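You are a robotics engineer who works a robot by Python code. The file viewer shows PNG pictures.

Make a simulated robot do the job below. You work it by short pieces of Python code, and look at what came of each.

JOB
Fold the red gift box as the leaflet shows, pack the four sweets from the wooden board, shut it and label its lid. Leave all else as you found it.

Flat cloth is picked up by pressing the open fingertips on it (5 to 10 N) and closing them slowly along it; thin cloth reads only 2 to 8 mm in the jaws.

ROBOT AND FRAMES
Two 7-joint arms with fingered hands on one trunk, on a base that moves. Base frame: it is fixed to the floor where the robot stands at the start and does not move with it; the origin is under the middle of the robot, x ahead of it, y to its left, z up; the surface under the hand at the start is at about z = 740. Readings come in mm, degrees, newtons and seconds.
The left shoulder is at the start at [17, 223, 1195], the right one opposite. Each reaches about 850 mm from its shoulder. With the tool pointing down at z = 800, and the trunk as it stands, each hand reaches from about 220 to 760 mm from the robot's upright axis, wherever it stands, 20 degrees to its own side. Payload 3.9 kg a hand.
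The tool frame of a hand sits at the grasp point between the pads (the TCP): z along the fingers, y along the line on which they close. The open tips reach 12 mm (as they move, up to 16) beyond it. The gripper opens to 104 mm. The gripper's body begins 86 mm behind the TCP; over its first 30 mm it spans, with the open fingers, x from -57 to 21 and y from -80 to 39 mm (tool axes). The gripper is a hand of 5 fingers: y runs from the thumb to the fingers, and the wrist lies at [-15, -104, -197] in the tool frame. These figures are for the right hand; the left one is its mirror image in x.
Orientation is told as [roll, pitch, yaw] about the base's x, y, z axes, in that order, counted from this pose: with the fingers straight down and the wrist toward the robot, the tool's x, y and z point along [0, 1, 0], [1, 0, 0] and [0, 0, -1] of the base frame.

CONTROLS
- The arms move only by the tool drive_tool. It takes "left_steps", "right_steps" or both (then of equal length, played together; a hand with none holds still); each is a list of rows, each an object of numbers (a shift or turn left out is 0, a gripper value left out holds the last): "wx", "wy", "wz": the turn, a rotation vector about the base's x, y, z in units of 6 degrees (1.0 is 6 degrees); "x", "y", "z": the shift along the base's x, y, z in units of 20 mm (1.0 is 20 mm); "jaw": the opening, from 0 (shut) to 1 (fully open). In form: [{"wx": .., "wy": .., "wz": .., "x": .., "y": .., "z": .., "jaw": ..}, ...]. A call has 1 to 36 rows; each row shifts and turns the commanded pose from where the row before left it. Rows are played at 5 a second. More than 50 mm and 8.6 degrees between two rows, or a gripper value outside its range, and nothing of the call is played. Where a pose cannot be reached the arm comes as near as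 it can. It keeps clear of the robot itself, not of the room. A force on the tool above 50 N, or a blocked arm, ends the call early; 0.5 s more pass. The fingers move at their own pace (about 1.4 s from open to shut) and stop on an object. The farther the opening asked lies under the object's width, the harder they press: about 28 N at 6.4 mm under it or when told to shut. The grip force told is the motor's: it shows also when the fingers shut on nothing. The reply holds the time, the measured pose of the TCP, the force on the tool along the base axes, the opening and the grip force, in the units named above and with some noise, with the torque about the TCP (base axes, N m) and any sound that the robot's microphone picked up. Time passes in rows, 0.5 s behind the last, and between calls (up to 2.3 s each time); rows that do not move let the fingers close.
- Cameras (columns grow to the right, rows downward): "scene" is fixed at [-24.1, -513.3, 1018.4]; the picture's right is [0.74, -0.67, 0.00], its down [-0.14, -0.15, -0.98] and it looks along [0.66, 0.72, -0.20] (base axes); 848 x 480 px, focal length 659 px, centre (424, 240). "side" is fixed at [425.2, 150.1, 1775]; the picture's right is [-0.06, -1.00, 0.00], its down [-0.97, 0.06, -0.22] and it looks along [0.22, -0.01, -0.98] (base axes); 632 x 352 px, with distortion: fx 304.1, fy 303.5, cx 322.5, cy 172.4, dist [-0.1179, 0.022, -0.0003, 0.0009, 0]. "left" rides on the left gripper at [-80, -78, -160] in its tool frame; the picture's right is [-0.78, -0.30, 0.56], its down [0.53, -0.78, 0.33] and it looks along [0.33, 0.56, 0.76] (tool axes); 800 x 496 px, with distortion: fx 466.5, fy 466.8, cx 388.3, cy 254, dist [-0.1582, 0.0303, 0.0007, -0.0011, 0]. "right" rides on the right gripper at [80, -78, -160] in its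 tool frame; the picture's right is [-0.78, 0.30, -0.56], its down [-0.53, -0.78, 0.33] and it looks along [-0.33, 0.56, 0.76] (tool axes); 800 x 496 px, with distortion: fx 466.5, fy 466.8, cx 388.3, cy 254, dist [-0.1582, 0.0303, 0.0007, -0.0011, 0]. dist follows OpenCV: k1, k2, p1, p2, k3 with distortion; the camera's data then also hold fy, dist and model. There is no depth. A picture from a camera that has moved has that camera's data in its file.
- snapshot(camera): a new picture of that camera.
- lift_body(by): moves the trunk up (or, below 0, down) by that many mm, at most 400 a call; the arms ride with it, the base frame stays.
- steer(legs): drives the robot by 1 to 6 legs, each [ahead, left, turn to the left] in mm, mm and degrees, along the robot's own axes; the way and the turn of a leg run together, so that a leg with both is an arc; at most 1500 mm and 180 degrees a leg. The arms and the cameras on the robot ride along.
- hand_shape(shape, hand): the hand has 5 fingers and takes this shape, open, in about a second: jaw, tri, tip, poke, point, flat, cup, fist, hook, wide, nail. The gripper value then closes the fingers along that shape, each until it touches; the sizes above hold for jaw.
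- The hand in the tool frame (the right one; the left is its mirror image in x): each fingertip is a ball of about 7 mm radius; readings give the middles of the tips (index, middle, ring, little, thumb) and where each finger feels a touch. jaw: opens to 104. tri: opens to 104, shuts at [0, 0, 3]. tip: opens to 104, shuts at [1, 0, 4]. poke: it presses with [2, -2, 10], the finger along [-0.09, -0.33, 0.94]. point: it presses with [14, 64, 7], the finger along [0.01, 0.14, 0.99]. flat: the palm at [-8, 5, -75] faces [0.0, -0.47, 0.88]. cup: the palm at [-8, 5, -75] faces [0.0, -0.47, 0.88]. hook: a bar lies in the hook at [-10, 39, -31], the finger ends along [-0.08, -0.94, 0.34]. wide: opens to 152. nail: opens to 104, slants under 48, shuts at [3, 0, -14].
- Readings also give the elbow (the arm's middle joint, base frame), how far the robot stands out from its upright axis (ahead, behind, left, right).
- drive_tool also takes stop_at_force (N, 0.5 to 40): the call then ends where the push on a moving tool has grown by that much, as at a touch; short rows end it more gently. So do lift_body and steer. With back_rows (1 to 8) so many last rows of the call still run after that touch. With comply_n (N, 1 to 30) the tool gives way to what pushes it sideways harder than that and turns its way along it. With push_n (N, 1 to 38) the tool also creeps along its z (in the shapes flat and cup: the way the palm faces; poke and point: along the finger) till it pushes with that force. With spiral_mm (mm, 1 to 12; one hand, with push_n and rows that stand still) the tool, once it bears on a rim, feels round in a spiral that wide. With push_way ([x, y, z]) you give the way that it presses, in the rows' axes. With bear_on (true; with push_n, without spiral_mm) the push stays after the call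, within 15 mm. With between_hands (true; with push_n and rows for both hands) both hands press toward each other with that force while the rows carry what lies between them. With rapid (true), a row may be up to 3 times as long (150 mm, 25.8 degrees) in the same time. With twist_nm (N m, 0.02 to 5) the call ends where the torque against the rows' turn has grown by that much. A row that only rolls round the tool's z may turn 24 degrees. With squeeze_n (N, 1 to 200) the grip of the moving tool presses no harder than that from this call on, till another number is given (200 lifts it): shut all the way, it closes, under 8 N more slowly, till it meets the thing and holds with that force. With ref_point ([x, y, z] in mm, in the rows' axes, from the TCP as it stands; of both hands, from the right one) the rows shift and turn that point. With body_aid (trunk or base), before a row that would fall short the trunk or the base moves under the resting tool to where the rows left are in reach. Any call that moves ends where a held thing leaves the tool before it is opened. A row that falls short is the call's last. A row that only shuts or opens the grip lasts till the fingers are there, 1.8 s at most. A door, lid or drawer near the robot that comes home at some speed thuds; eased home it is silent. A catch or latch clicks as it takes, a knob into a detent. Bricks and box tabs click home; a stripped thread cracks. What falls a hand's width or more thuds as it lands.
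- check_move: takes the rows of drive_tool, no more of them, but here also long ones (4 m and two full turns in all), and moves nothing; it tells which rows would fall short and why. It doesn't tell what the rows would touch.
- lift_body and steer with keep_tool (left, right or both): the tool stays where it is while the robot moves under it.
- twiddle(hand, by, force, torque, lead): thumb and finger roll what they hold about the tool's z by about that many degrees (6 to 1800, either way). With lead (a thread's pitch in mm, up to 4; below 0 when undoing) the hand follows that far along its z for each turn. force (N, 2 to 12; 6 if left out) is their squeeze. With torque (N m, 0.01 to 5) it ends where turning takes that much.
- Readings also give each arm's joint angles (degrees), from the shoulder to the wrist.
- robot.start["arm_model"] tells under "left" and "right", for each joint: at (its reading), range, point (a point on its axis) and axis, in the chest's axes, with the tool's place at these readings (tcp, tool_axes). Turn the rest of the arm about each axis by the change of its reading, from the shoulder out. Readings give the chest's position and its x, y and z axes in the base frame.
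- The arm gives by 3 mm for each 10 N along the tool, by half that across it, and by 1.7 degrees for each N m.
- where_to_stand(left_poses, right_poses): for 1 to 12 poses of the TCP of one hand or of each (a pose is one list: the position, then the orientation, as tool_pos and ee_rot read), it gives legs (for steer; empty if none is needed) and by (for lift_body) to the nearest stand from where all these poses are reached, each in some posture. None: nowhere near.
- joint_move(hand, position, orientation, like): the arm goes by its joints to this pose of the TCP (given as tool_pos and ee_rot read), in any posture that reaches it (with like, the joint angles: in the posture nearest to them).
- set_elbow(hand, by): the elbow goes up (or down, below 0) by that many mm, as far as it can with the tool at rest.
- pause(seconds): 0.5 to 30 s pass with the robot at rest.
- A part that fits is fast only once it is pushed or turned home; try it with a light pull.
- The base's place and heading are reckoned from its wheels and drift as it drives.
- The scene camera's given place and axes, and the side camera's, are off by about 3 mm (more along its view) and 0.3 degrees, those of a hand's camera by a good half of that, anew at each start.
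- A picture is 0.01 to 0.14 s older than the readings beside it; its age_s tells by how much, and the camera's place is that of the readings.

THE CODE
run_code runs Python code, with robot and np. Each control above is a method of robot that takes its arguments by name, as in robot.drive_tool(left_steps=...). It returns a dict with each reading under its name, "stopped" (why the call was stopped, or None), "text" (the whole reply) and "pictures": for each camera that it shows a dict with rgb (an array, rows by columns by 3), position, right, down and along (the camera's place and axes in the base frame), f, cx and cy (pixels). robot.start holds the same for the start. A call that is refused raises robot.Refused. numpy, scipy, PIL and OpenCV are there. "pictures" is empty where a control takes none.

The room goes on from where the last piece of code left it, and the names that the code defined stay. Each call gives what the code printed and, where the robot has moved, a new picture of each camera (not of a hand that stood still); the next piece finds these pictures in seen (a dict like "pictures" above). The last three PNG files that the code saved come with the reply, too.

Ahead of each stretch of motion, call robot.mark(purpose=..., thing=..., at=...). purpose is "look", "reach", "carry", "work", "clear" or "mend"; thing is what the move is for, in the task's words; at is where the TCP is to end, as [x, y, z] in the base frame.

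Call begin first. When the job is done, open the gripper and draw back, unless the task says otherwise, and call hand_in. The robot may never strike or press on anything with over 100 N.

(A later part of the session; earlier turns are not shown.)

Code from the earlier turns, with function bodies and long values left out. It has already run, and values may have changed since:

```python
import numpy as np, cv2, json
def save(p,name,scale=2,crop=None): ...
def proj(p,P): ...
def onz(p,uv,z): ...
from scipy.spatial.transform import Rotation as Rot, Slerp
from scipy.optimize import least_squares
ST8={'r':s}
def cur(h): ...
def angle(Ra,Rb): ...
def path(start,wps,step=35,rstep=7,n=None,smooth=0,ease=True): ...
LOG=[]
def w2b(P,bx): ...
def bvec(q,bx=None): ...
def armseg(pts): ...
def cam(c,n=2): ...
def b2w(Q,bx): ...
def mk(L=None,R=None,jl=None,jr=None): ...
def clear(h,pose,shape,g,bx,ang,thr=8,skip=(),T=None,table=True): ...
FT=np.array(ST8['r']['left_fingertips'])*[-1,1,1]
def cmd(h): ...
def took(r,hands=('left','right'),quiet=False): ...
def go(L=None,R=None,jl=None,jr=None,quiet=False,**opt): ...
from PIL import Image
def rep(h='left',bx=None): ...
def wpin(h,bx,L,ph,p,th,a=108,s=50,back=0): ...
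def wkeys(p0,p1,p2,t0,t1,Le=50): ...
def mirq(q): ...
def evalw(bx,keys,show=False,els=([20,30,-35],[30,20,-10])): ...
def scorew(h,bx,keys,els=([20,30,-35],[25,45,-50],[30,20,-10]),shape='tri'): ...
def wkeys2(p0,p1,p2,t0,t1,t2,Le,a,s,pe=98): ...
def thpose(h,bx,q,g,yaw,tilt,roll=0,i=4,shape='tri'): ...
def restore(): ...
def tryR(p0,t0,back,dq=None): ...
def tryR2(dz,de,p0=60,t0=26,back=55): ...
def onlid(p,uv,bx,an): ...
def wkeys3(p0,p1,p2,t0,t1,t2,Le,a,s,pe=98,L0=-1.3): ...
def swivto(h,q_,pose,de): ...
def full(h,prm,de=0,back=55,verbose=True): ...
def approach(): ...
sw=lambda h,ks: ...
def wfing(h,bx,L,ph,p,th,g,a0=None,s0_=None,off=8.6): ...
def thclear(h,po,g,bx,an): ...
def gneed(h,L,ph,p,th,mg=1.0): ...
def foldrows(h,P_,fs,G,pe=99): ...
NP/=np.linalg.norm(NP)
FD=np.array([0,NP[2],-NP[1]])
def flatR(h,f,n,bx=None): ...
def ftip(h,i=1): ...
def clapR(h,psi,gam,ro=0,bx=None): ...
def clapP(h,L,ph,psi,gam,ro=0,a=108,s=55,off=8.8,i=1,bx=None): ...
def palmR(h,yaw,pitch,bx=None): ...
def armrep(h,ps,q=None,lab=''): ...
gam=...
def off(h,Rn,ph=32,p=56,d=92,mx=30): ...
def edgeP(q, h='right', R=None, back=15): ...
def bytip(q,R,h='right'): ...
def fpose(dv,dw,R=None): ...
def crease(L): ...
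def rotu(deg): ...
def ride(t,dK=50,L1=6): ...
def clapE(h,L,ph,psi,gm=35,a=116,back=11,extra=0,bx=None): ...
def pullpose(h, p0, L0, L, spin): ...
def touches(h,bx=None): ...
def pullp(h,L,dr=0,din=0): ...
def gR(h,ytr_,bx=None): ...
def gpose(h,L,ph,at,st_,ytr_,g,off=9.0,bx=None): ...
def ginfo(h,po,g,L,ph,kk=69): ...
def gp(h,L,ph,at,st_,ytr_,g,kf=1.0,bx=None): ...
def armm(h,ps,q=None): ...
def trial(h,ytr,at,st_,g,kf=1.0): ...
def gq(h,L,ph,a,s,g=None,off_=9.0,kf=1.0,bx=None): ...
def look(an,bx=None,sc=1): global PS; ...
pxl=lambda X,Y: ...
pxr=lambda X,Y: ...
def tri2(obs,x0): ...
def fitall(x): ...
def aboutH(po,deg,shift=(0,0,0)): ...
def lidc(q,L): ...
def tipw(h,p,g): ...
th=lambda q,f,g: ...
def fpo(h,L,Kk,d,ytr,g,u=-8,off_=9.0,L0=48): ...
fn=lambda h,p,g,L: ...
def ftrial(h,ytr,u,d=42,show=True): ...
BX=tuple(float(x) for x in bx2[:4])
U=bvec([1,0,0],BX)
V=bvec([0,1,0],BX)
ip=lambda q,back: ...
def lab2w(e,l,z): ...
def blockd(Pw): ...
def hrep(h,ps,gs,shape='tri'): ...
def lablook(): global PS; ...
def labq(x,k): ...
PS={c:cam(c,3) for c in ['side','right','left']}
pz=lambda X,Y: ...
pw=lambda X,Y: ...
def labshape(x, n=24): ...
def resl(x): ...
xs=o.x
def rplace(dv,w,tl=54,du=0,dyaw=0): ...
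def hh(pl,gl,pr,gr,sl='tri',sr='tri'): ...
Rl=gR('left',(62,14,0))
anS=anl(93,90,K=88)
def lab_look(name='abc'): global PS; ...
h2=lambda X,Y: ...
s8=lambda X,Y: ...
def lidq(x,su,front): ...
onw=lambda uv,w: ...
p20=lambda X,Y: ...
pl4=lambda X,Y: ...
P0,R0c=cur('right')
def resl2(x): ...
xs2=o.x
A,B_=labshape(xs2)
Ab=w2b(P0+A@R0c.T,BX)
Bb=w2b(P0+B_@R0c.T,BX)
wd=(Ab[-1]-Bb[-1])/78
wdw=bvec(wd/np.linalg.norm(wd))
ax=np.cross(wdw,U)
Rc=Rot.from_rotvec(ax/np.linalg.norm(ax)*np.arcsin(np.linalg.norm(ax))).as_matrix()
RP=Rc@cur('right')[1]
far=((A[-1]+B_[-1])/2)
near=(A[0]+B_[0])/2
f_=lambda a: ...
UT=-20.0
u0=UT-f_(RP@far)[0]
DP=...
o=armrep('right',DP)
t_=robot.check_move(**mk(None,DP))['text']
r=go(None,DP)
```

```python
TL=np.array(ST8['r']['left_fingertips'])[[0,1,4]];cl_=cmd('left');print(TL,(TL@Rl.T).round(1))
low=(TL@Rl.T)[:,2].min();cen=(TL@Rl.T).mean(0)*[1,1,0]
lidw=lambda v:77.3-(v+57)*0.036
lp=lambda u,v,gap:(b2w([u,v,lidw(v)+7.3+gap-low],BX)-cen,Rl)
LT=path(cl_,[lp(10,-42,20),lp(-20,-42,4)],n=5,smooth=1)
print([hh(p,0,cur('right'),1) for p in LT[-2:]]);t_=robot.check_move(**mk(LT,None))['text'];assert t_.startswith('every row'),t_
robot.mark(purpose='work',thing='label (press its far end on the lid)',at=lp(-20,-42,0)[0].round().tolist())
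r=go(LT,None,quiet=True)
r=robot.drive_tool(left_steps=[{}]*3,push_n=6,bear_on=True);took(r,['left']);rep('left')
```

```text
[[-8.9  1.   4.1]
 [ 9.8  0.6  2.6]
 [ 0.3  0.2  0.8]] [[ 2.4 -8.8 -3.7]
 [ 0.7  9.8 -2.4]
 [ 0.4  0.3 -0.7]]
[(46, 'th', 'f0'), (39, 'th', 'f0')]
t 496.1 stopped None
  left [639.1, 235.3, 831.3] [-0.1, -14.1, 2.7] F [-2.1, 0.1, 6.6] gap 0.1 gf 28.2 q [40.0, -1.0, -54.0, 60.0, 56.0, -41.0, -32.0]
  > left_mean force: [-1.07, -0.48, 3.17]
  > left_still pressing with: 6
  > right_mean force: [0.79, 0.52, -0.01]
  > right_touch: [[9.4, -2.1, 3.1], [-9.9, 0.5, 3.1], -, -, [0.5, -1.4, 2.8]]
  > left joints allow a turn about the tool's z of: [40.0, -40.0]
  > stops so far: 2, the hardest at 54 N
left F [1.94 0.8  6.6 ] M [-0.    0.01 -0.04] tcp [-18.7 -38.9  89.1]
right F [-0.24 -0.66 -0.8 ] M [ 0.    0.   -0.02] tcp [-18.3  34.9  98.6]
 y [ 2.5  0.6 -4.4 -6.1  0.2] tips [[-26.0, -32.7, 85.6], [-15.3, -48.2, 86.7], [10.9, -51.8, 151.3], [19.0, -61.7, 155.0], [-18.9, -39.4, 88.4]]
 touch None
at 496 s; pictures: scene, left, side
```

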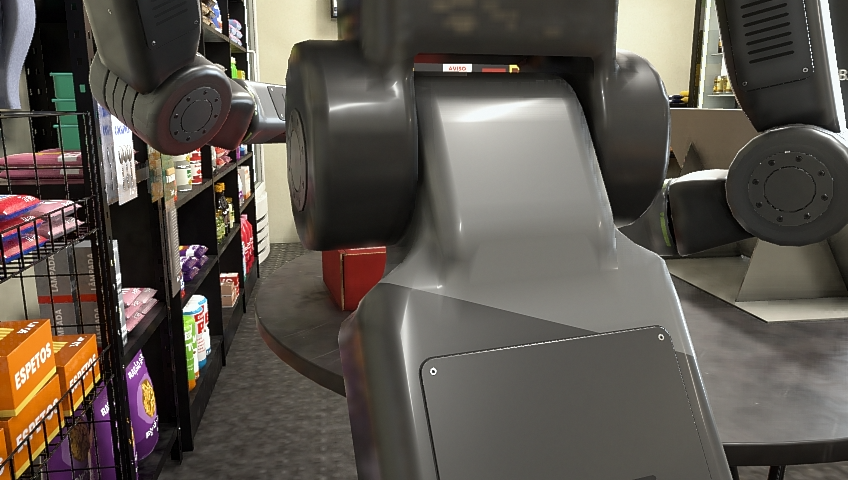

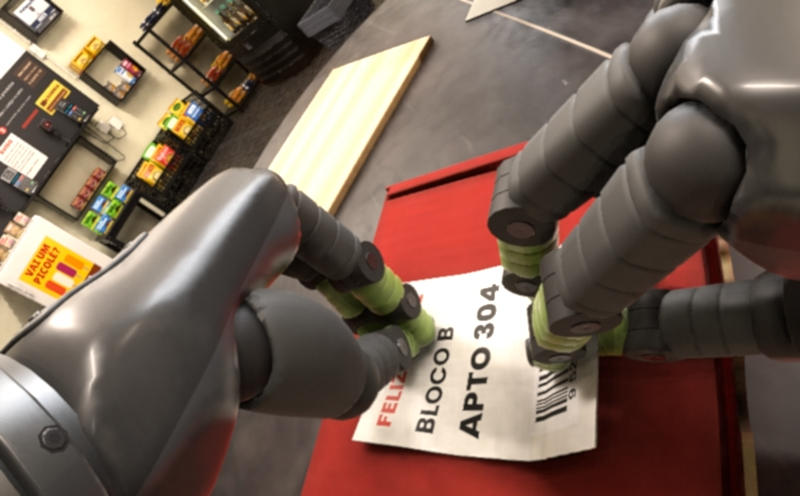

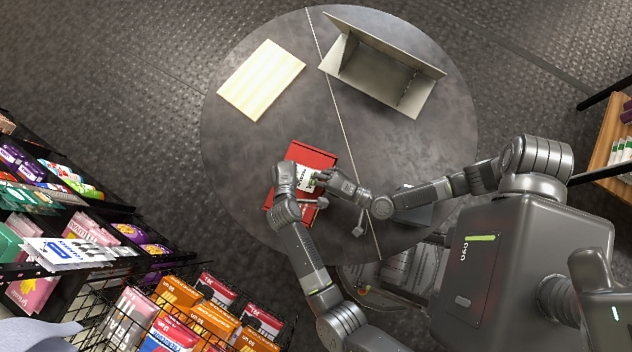

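```python
PS={c:cam(c,3) for c in ['side','right','left']}
save(PS['left'],'a.png',scale=4,crop=(330,240,640,496));save(PS['right'],'b.png',scale=4,crop=(200,200,500,420))
```

```text
at 496 s; pictures: a.png, b.png
```

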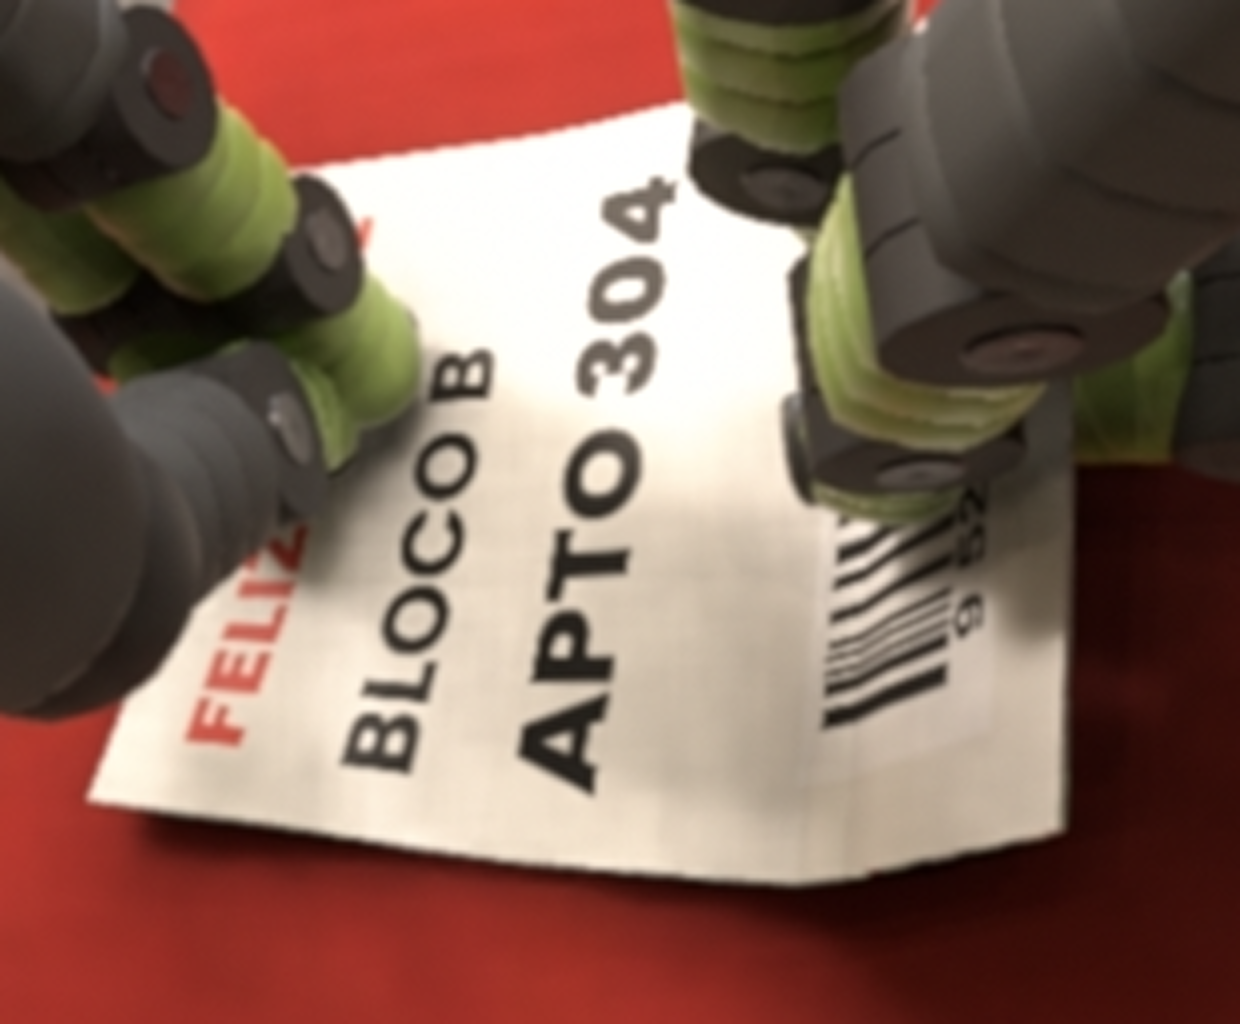

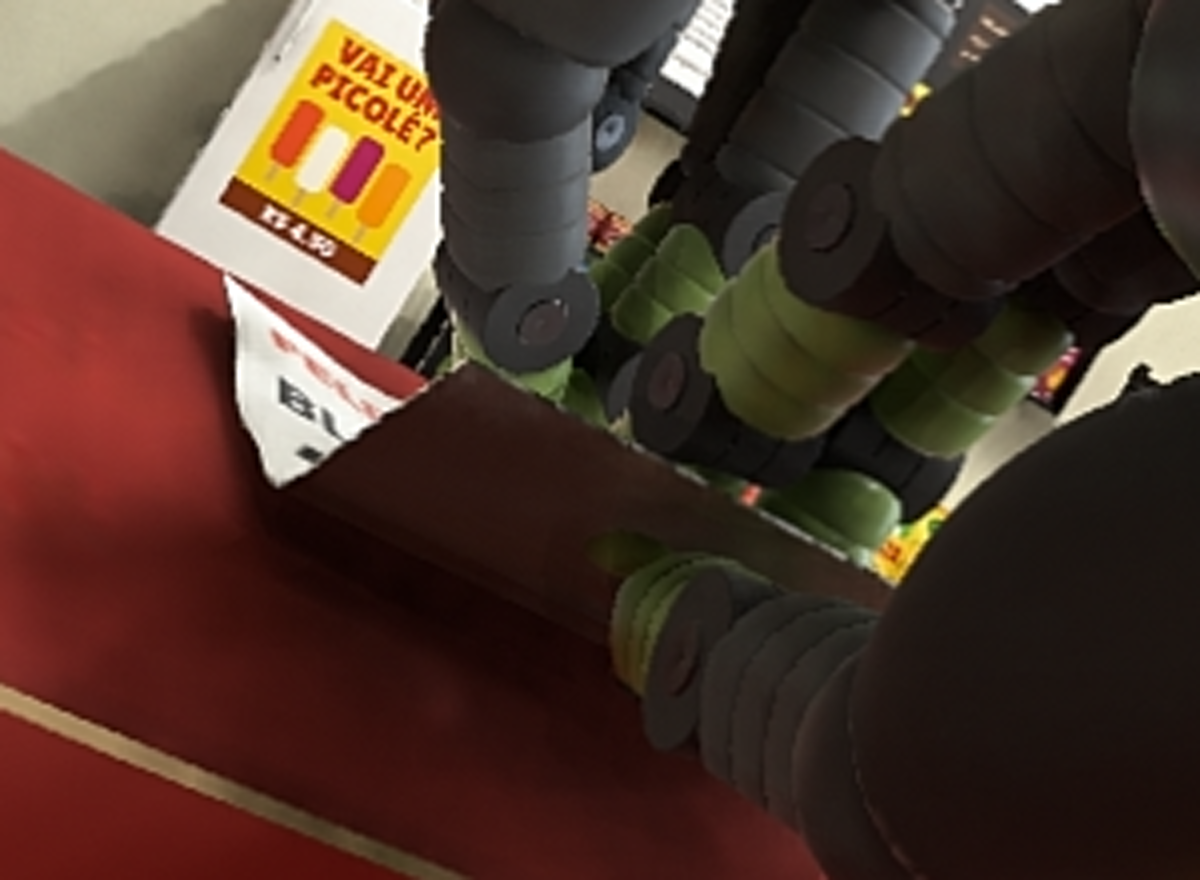

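```python
cr_=cmd('right');print(w2b(cr_[0],BX))
RR=[(cr_[0]+bvec(d),cr_[1]) for d in ([0,0,1.5],[0,1,4],[0,10,6],[-2,24,8],[-8,36,14])];gs=np.array([10,16,18,18,18])
print([clear('right',p,'tri',g,BX,anS,thr=12) for p,g in zip(RR,gs)]);hrep('right',RR,gs)
t_=robot.check_move(**mk(None,RR))['text'];assert t_.startswith('every row'),t_
robot.mark(purpose='clear',thing='label (let go of its near end)',at=RR[-1][0].round().tolist())
r=go(None,RR,None,gs/104);rep('right')
PS={c:cam(c,3) for c in ['side','right','left']}
save(PS['left'],'a.png',scale=3,crop=(330,200,750,496));save(PS['right'],'b.png',scale=3,crop=(150,200,550,450))
```

```text
[-18.34949147  34.88776424  98.6       ]
[[(7, 'th', 'L')], [(7, 'th', 'L')], [(9, 'th', 'L')], [(10, 'th', 'F'), (11, 'th', 'L')], []]
    block [33, 34, 30, 25, 27]
    table [83, 83, 84, 86, 92]
    easel [360, 361, 360, 355, 347]
    box [8, 8, 10, 11, 14]
    torso [50, 48, 39, 25, 11]
t 497.6 stopped None
  right [599.2, 131.5, 852.3] [3.8, -53.7, 57.2] F [0.3, -0.4, 0.2] gap 24.4 gf 0.0 q [-19.0, 15.0, -32.0, 103.0, 79.0, 44.0, -70.0]
  > left_still pressing with: 6
  > right_touch: [-, -, -, -, [0.0, -17.1, -0.3]]
  > right joints allow a turn about the tool's z of: [40.0, -90.0]
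  > stops so far: 2, the hardest at 54 N
left F [-0.19  1.35  5.2 ] M [-0.04 -0.02  0.01] tcp [-20.7 -42.4  87.9]
right F [-0.44  0.24  0.2 ] M [0.01 0.   0.02] tcp [-26.5  72.  110.1]
 y [ 15.5  14.8  -6.6  -7.8 -24.5] tips [[-18.5, 58.8, 120.5], [-36.6, 60.7, 119.3], [-48.7, 123.5, 137.2], [-59.5, 130.5, 139.7], [-25.3, 83.9, 88.4]]
 touch [None, None, None, None, [0.0, -17.1, -0.3]]
at 499 s; pictures: scene, right, side, a.png, b.png
```

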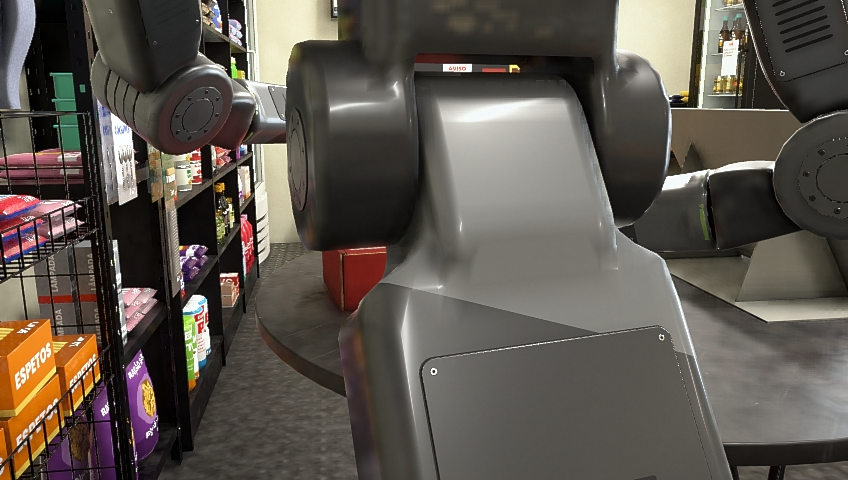

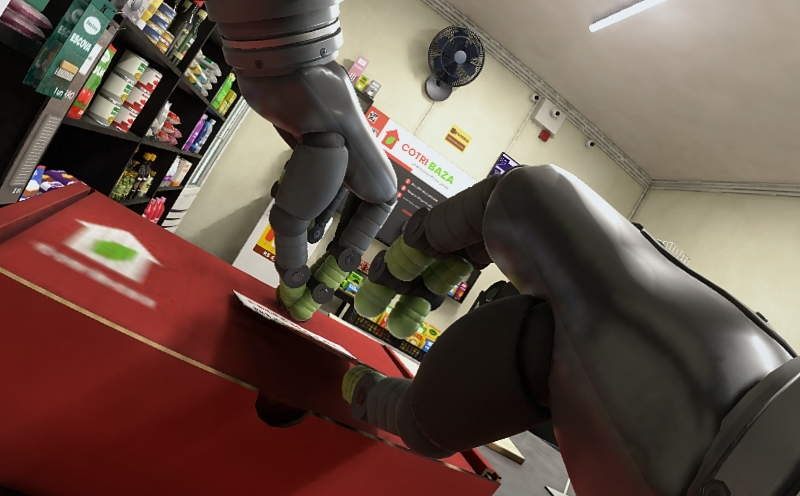

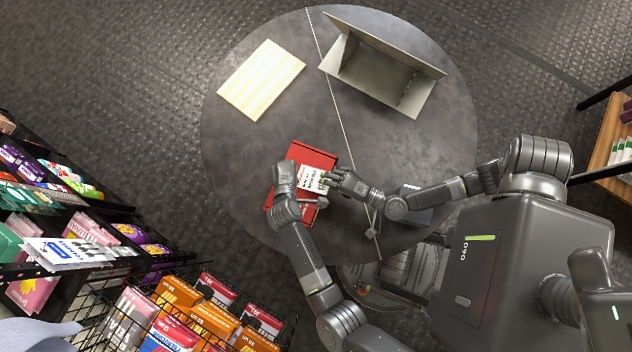

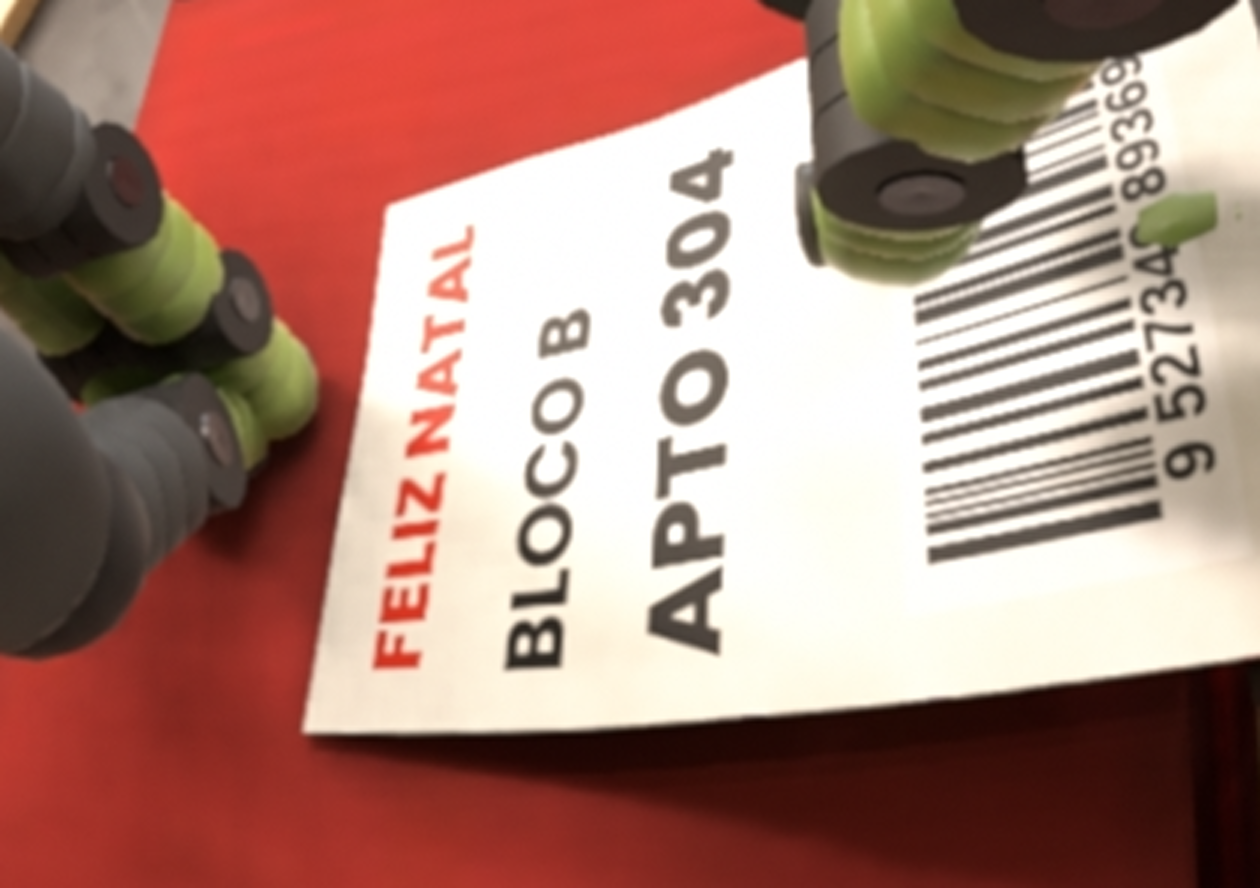

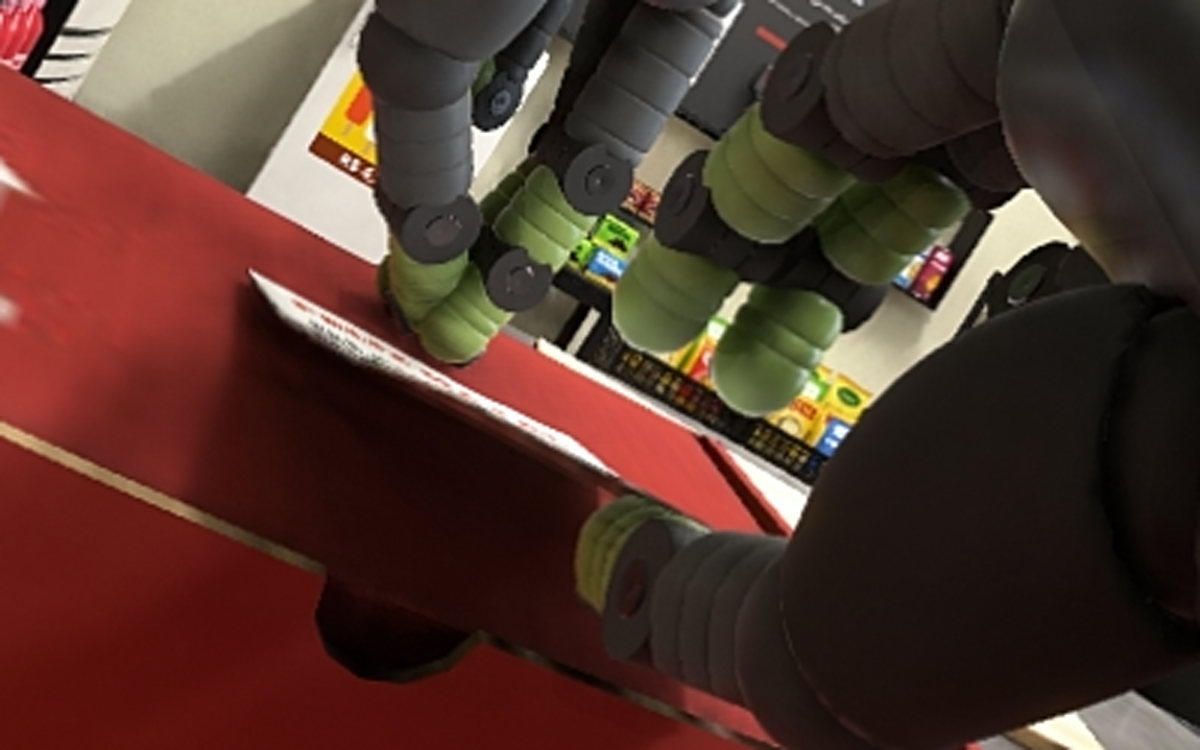

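```python
print(LOG[-1]['text'])
save(PS['left'],'a.png',scale=2);save(cam('side',6),'b.png',scale=14,crop=(275,150,345,210))
```

```text
time: 497.6
left_tool_pos: [642.3, 237.6, 830.1]
left_ee_rot: [0.0, -14.1, 2.6]
left_wrist_force: [-0.4, -1.3, 5.2]
left_still pressing with: 6
left_moment: [0.04, 0.0, 0.01]
left_finger_gap: 0.1
left_finger_force: 27.8
left_shape: tri
left_fingertips: [[-8.9, 2.5, 4.3], [9.8, 0.6, 2.6], [25.1, -4.4, -65.3], [37.6, -6.1, -69.5], [0.3, 0.2, 0.8]]
left_joint angles: [40.1, -1.4, -53.8, 59.3, 55.6, -40.6, -32.7]
left_elbow: [216.9, 118.9, 1028.8]
right_tool_pos: [599.2, 131.5, 852.3]
right_ee_rot: [3.8, -53.7, 57.2]
right_wrist_force: [0.3, -0.4, 0.2]
right_moment: [-0.01, 0.0, 0.02]
right_finger_gap: 24.4
right_finger_force: 0.0
right_shape: tri
right_fingertips: [[9.5, 15.5, 4.1], [-8.7, 14.8, 4.1], [-25.2, -6.6, -56.5], [-36.4, -7.8, -63.2], [-0.6, -24.5, 3.2]]
right_touch: [-, -, -, -, [0.0, -17.1, -0.3]]
right_joint angles: [-19.0, 15.2, -31.6, 102.7, 79.0, 43.6, -70.4]
right_elbow: [563.1, -352.9, 961.5]
right joints allow a turn about the tool's z of: [40.0, -90.0]
trunk travel left (down, up): [-385.0, 6.0]
robot x, y, heading: [322.1, -172.4, 68.3]
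stands out: [555.0, 306.0, 286.0, 369.0]
chest position: [306.1, -198.3, 1272.0]
chest axes: [[0.3711, 0.9286, 0.0], [-0.9286, 0.3711, 0.0007], [0.0007, -0.0003, 1.0]]
stops so far: 2, the hardest at 54 N
at 499 s; pictures: a.png, b.png
```

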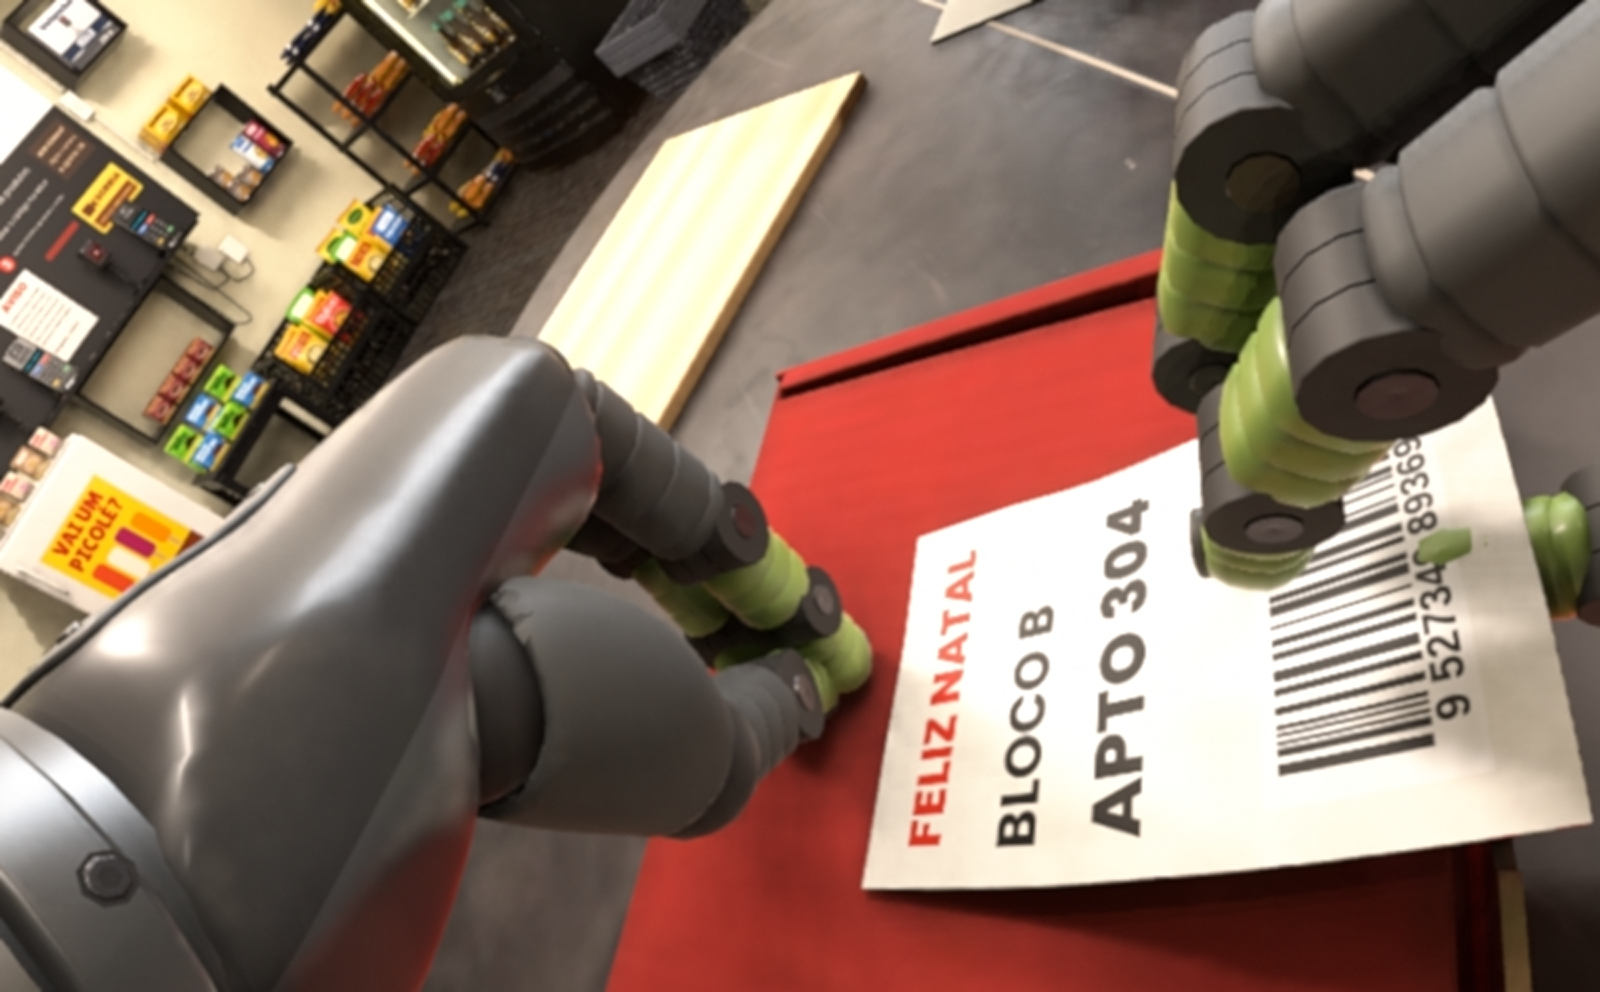

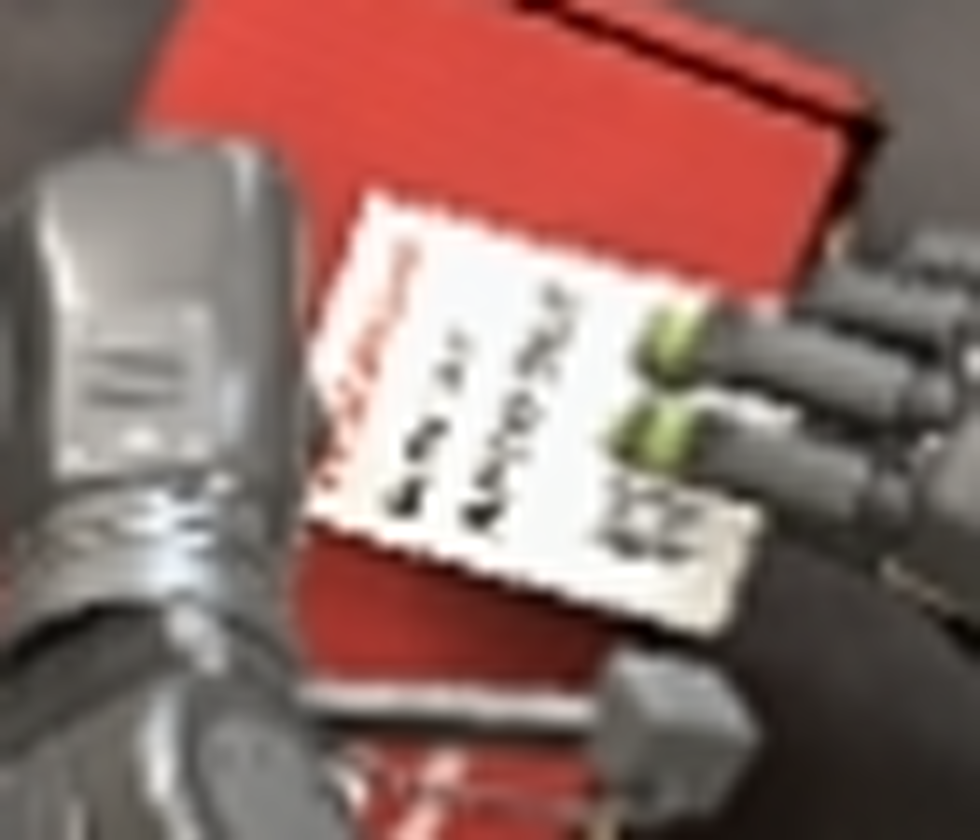

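```python
print(FT,FD,NP)
PS['left']=cam('left',3)
onl=lambda X,Y,w:w2b(onz(PS['left'],h2(X,Y),BX[2]+w),BX).round(1)
print('far corners',onl(863,888,76.5),onl(917,537,76.5),'near',onl(1592,821,97),onl(1492,397,97),'lid back-right',onl(781,397,77.5))
FTl=np.array(FT)*[-1,1,1];DPend=DP[-1]
def flatL(u,v,gap,ytr,i=1):
    R=gR('left',ytr);T=FTl@R.T;low=T[:4,2].min();P=b2w([u,v,lidw(v)+7.3+gap-low],BX)-T[i]*[1,1,0];return (P,R)
for ytr in ((62,8,0),(75,8,0),(75,8,6),(75,8,-6),(75,16,0),(90,8,0)):
    p=flatL(-20,-18,0,ytr);print(ytr,w2b(p[0]+FTl@p[1].T,BX).round().astype(int).tolist(),hh(p,0,DPend,1,sl='flat'),[c for c in clear('left',p,'flat',0,BX,anS,thr=10) if c[1] not in('f0','f1','f2','f3')])
    armrep('left',path(cur('left'),[p],n=8))
```

```text
[[ 12.2  95.9 -23.8]
 [-10.8 106.2 -18.4]
 [-32.5  97.7 -24.5]
 [-55.3  76.3 -36. ]
 [ 41.3  57.2 -47.5]] [0.         0.88207532 0.47110841] [ 0.         -0.47110841  0.88207532]
far corners [ 16.5 -22.2  76.5] [-59.5 -24.8  76.5] near [ 8.3 90.3 97. ] [-52.   87.5  97. ] lid back-right [-114.7  -79.9   77.5]
(62, 8, 0) [[-21, 7, 87], [-20, -18, 83], [-2, -33, 88], [29, -42, 96], [2, 53, 105]] (-2, 'f0', 'f0') []
 left err 0 margin 23 |q6| 41 easel 577 rack 224 block 340 torso 82 q [ 29.  14. -55.  83.  47. -46. -23.] elb [116.  99. 995.]
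(75, 8, 0) [[-15, 7, 87], [-20, -18, 83], [-5, -37, 88], [22, -53, 96], [17, 46, 105]] (4, 'f0', 'f0') []
 left err 0 margin 23 |q6| 41 easel 579 rack 209 block 351 torso 83 q [ 35.  13. -55.  72.  67. -50. -47.] elb [ 134.  126. 1015.]
(75, 8, 6) [[-15, 6, 89], [-20, -18, 83], [-6, -37, 86], [22, -54, 92], [19, 43, 110]] (5, 'f0', 'f0') []
 left err 0 margin 23 |q6| 42 easel 580 rack 213 block 352 torso 83 q [ 37.  11. -54.  67.  73. -55. -50.] elb [ 146.  129. 1019.]
(75, 8, -6) [[-16, 7, 85], [-20, -18, 83], [-5, -36, 90], [23, -51, 101], [16, 48, 100]] (4, 'f0', 'f0') []
 left err 0 margin 23 |q6| 41 easel 578 rack 208 block 350 torso 83 q [ 34.  15. -57.  76.  60. -46. -44.] elb [ 124.  121. 1011.]
(75, 16, 0) [[-15, 7, 86], [-20, -18, 83], [-5, -36, 87], [24, -52, 92], [20, 47, 98]] (6, 'f0', 'f0') []
 left err 0 margin 23 |q6| 41 easel 580 rack 221 block 350 torso 82 q [ 32.  13. -52.  67.  78. -45. -62.] elb [ 131.  110. 1003.]
(90, 8, 0) [[-9, 5, 87], [-20, -18, 83], [-11, -40, 88], [12, -62, 96], [33, 34, 105]] (10, 'f0', 'f0') []
 left err 0 margin 23 |q6| 42 easel 582 rack 226 block 354 torso 84 q [ 43.   7. -54.  53.  81. -61. -74.] elb [ 182.  146. 1041.]
at 499 s; pictures: none, as the robot has not moved
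```

```python
PS['right']=cam('right',2);P0,R0c=cur('right');im=cv2.resize(PS['right']['rgb'][230:470,260:520],None,fx=4,fy=4,interpolation=cv2.INTER_CUBIC)
for q,col in (([-0.6,-24.5,3.2],(255,0,255)),([0,-16.3,3],(0,255,255)),([9.5,15.5,4.1],(255,0,255)),([-8.7,14.8,4.1],(255,0,255))):
    x,y=(proj(PS['right'],(P0+R0c@np.array(q))[None])[0]-[260,230]+.5)*4-.5;cv2.circle(im,(int(x),int(y)),4,col,-1)
Image.fromarray(gam(im,0.7)).save('a.png')
YL=(86,10,0);preF=flatL(-12,-30,52,YL);prs=flatL(-20,-30,0,YL);cl_=cur('left')
print(w2b(preF[0],BX).round(),w2b(prs[0]+FTl@prs[1].T,BX).round().tolist())
s3=Slerp([0,1],Rot.from_matrix([cl_[1],preF[1]]));LM=path(cl_,[(b2w([-14,-44,108],BX),s3(0.12).as_matrix()),preF],n=7,smooth=0)
cr_=cmd('right');RM=[cr_,cr_]+[(cr_[0]+bvec(d),cr_[1]) for d in ([4,-2,0],[6,-9,0],[6,-19,0],[6,-29,0],[6,-35,0])]
print([hh(a,0,b,18) for a,b in zip(LM,RM)],hh(preF,0,RM[-1],18,sl='flat'),hh(preF,104,RM[-1],18),hh(prs,0,RM[-1],24,sl='flat'))
print([clear('left',p,'tri',0,BX,anS,thr=12) for p in LM],clear('left',preF,'tri',104,BX,anS,thr=15));armrep('left',LM+path(preF,[prs],n=3))
print(robot.check_move(**mk(LM,RM))['text'][:50])
```

```text
[ 88. -12.  99.] [[-11.0, -6.0, 87.0], [-20.0, -30.0, 84.0], [-9.0, -51.0, 88.0], [16.0, -72.0, 96.0], [30.0, 26.0, 104.0]]
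[(62, 'cam', 'palm'), (79, 'th', 'f0'), (74, 'f0', 'f0'), (65, 'f0', 'f0'), (61, 'f0', 'f0'), (65, 'f0', 'f0'), (69, 'f0', 'f0')] (21, 'f0', 'f0') (41, 'f0', 'f0') (29, 'f0', 'f0')
[[(9, 'th', 'L'), (11, 'f1', 'L'), (12, 'f0', 'L')], [], [], [], [], [], [(11, 'th', 'L')]] []
 left err 0 margin 22 |q6| 43 easel 580 rack 202 block 358 torso 85 q [ 42.   7. -52.  53.  81. -58. -73.] elb [ 178.  141. 1035.]
every row is in reach
left fingertips at the last
at 499 s; pictures: scene, side, a.png
```

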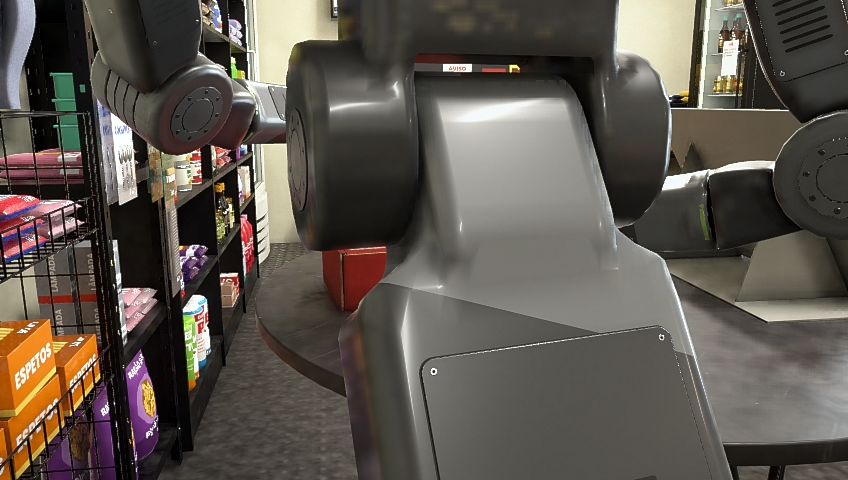

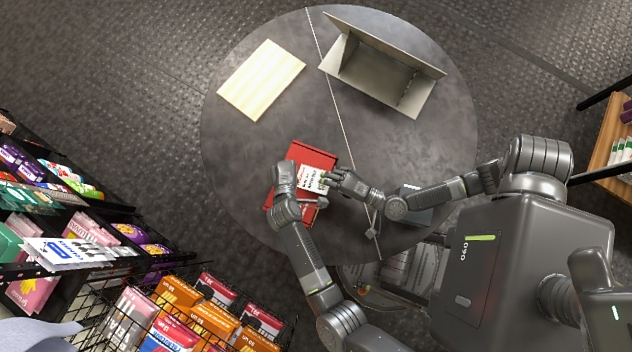

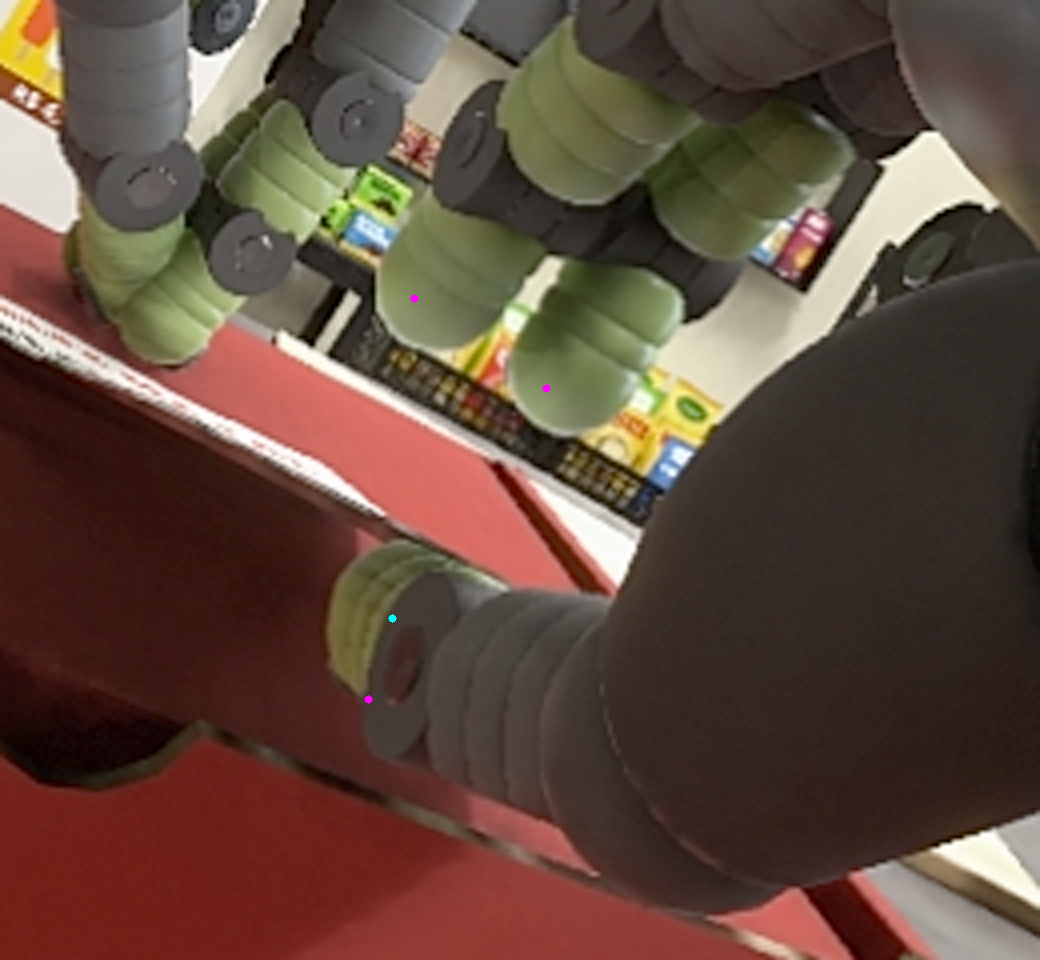

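```python
preF=flatL(-6,-36,56,YL);LM=path(cl_,[(b2w([-14,-44,108],BX),s3(0.12).as_matrix()),preF],n=7,smooth=0)
print([hh(p,0,RM[-1],18,sl='flat') for p in path(preF,[prs],n=5)])
robot.mark(purpose='mend',thing='label (slide it back to its place on the lid)',at=RM[-1][0].round().tolist())
r=go(LM,RM);rep('right')
r=robot.hand_shape(shape='flat',hand='left');took(r,['left'],True)
lab_look()
```

```text
[(27, 'f0', 'f0'), (22, 'f0', 'f0'), (22, 'f0', 'f0'), (26, 'f0', 'f0'), (29, 'f0', 'f0')]
t 501.4 stopped None
  left [526.9, 261.1, 843.6] [-0.3, -9.9, -20.7] F [0.4, 0.5, 0.5] gap 0.1 gf 28.2 q [43.0, 11.0, -51.0, 64.0, 79.0, -63.0, -63.0]
  right [609.3, 166.4, 854.0] [3.7, -53.7, 57.2] F [0.5, -1.2, -0.3] gap 20.7 gf 0.2 q [-14.0, 13.0, -31.0, 99.0, 82.0, 42.0, -73.0]
  > right_touch: [-, -, -, -, [0.4, -11.8, -1.1]]
  > left joints allow a turn about the tool's z of: [50.0, -110.0]
  > right joints allow a turn about the tool's z of: [40.0, -100.0]
  > stops so far: 2, the hardest at 54 N
left F [-0.15 -0.62  0.5 ] M [ 0.03 -0.02  0.01] tcp [ 93.8 -14.8 101.4]
right F [-0.96  0.88 -0.3 ] M [ 0.02  0.01 -0.01] tcp [-20.9  36.1 111.8]
 y [ 15.5  14.8  -7.4  -7.9 -18.9] tips [[-12.9, 22.9, 122.2], [-30.9, 24.9, 121.0], [-42.5, 87.9, 138.1], [-54.1, 93.9, 140.8], [-19.7, 45.8, 95.5]]
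 touch [None, None, None, None, [0.4, -11.8, -1.1]]
at 502 s; pictures: scene, right, left, side, a.png, b.png, c.png
```

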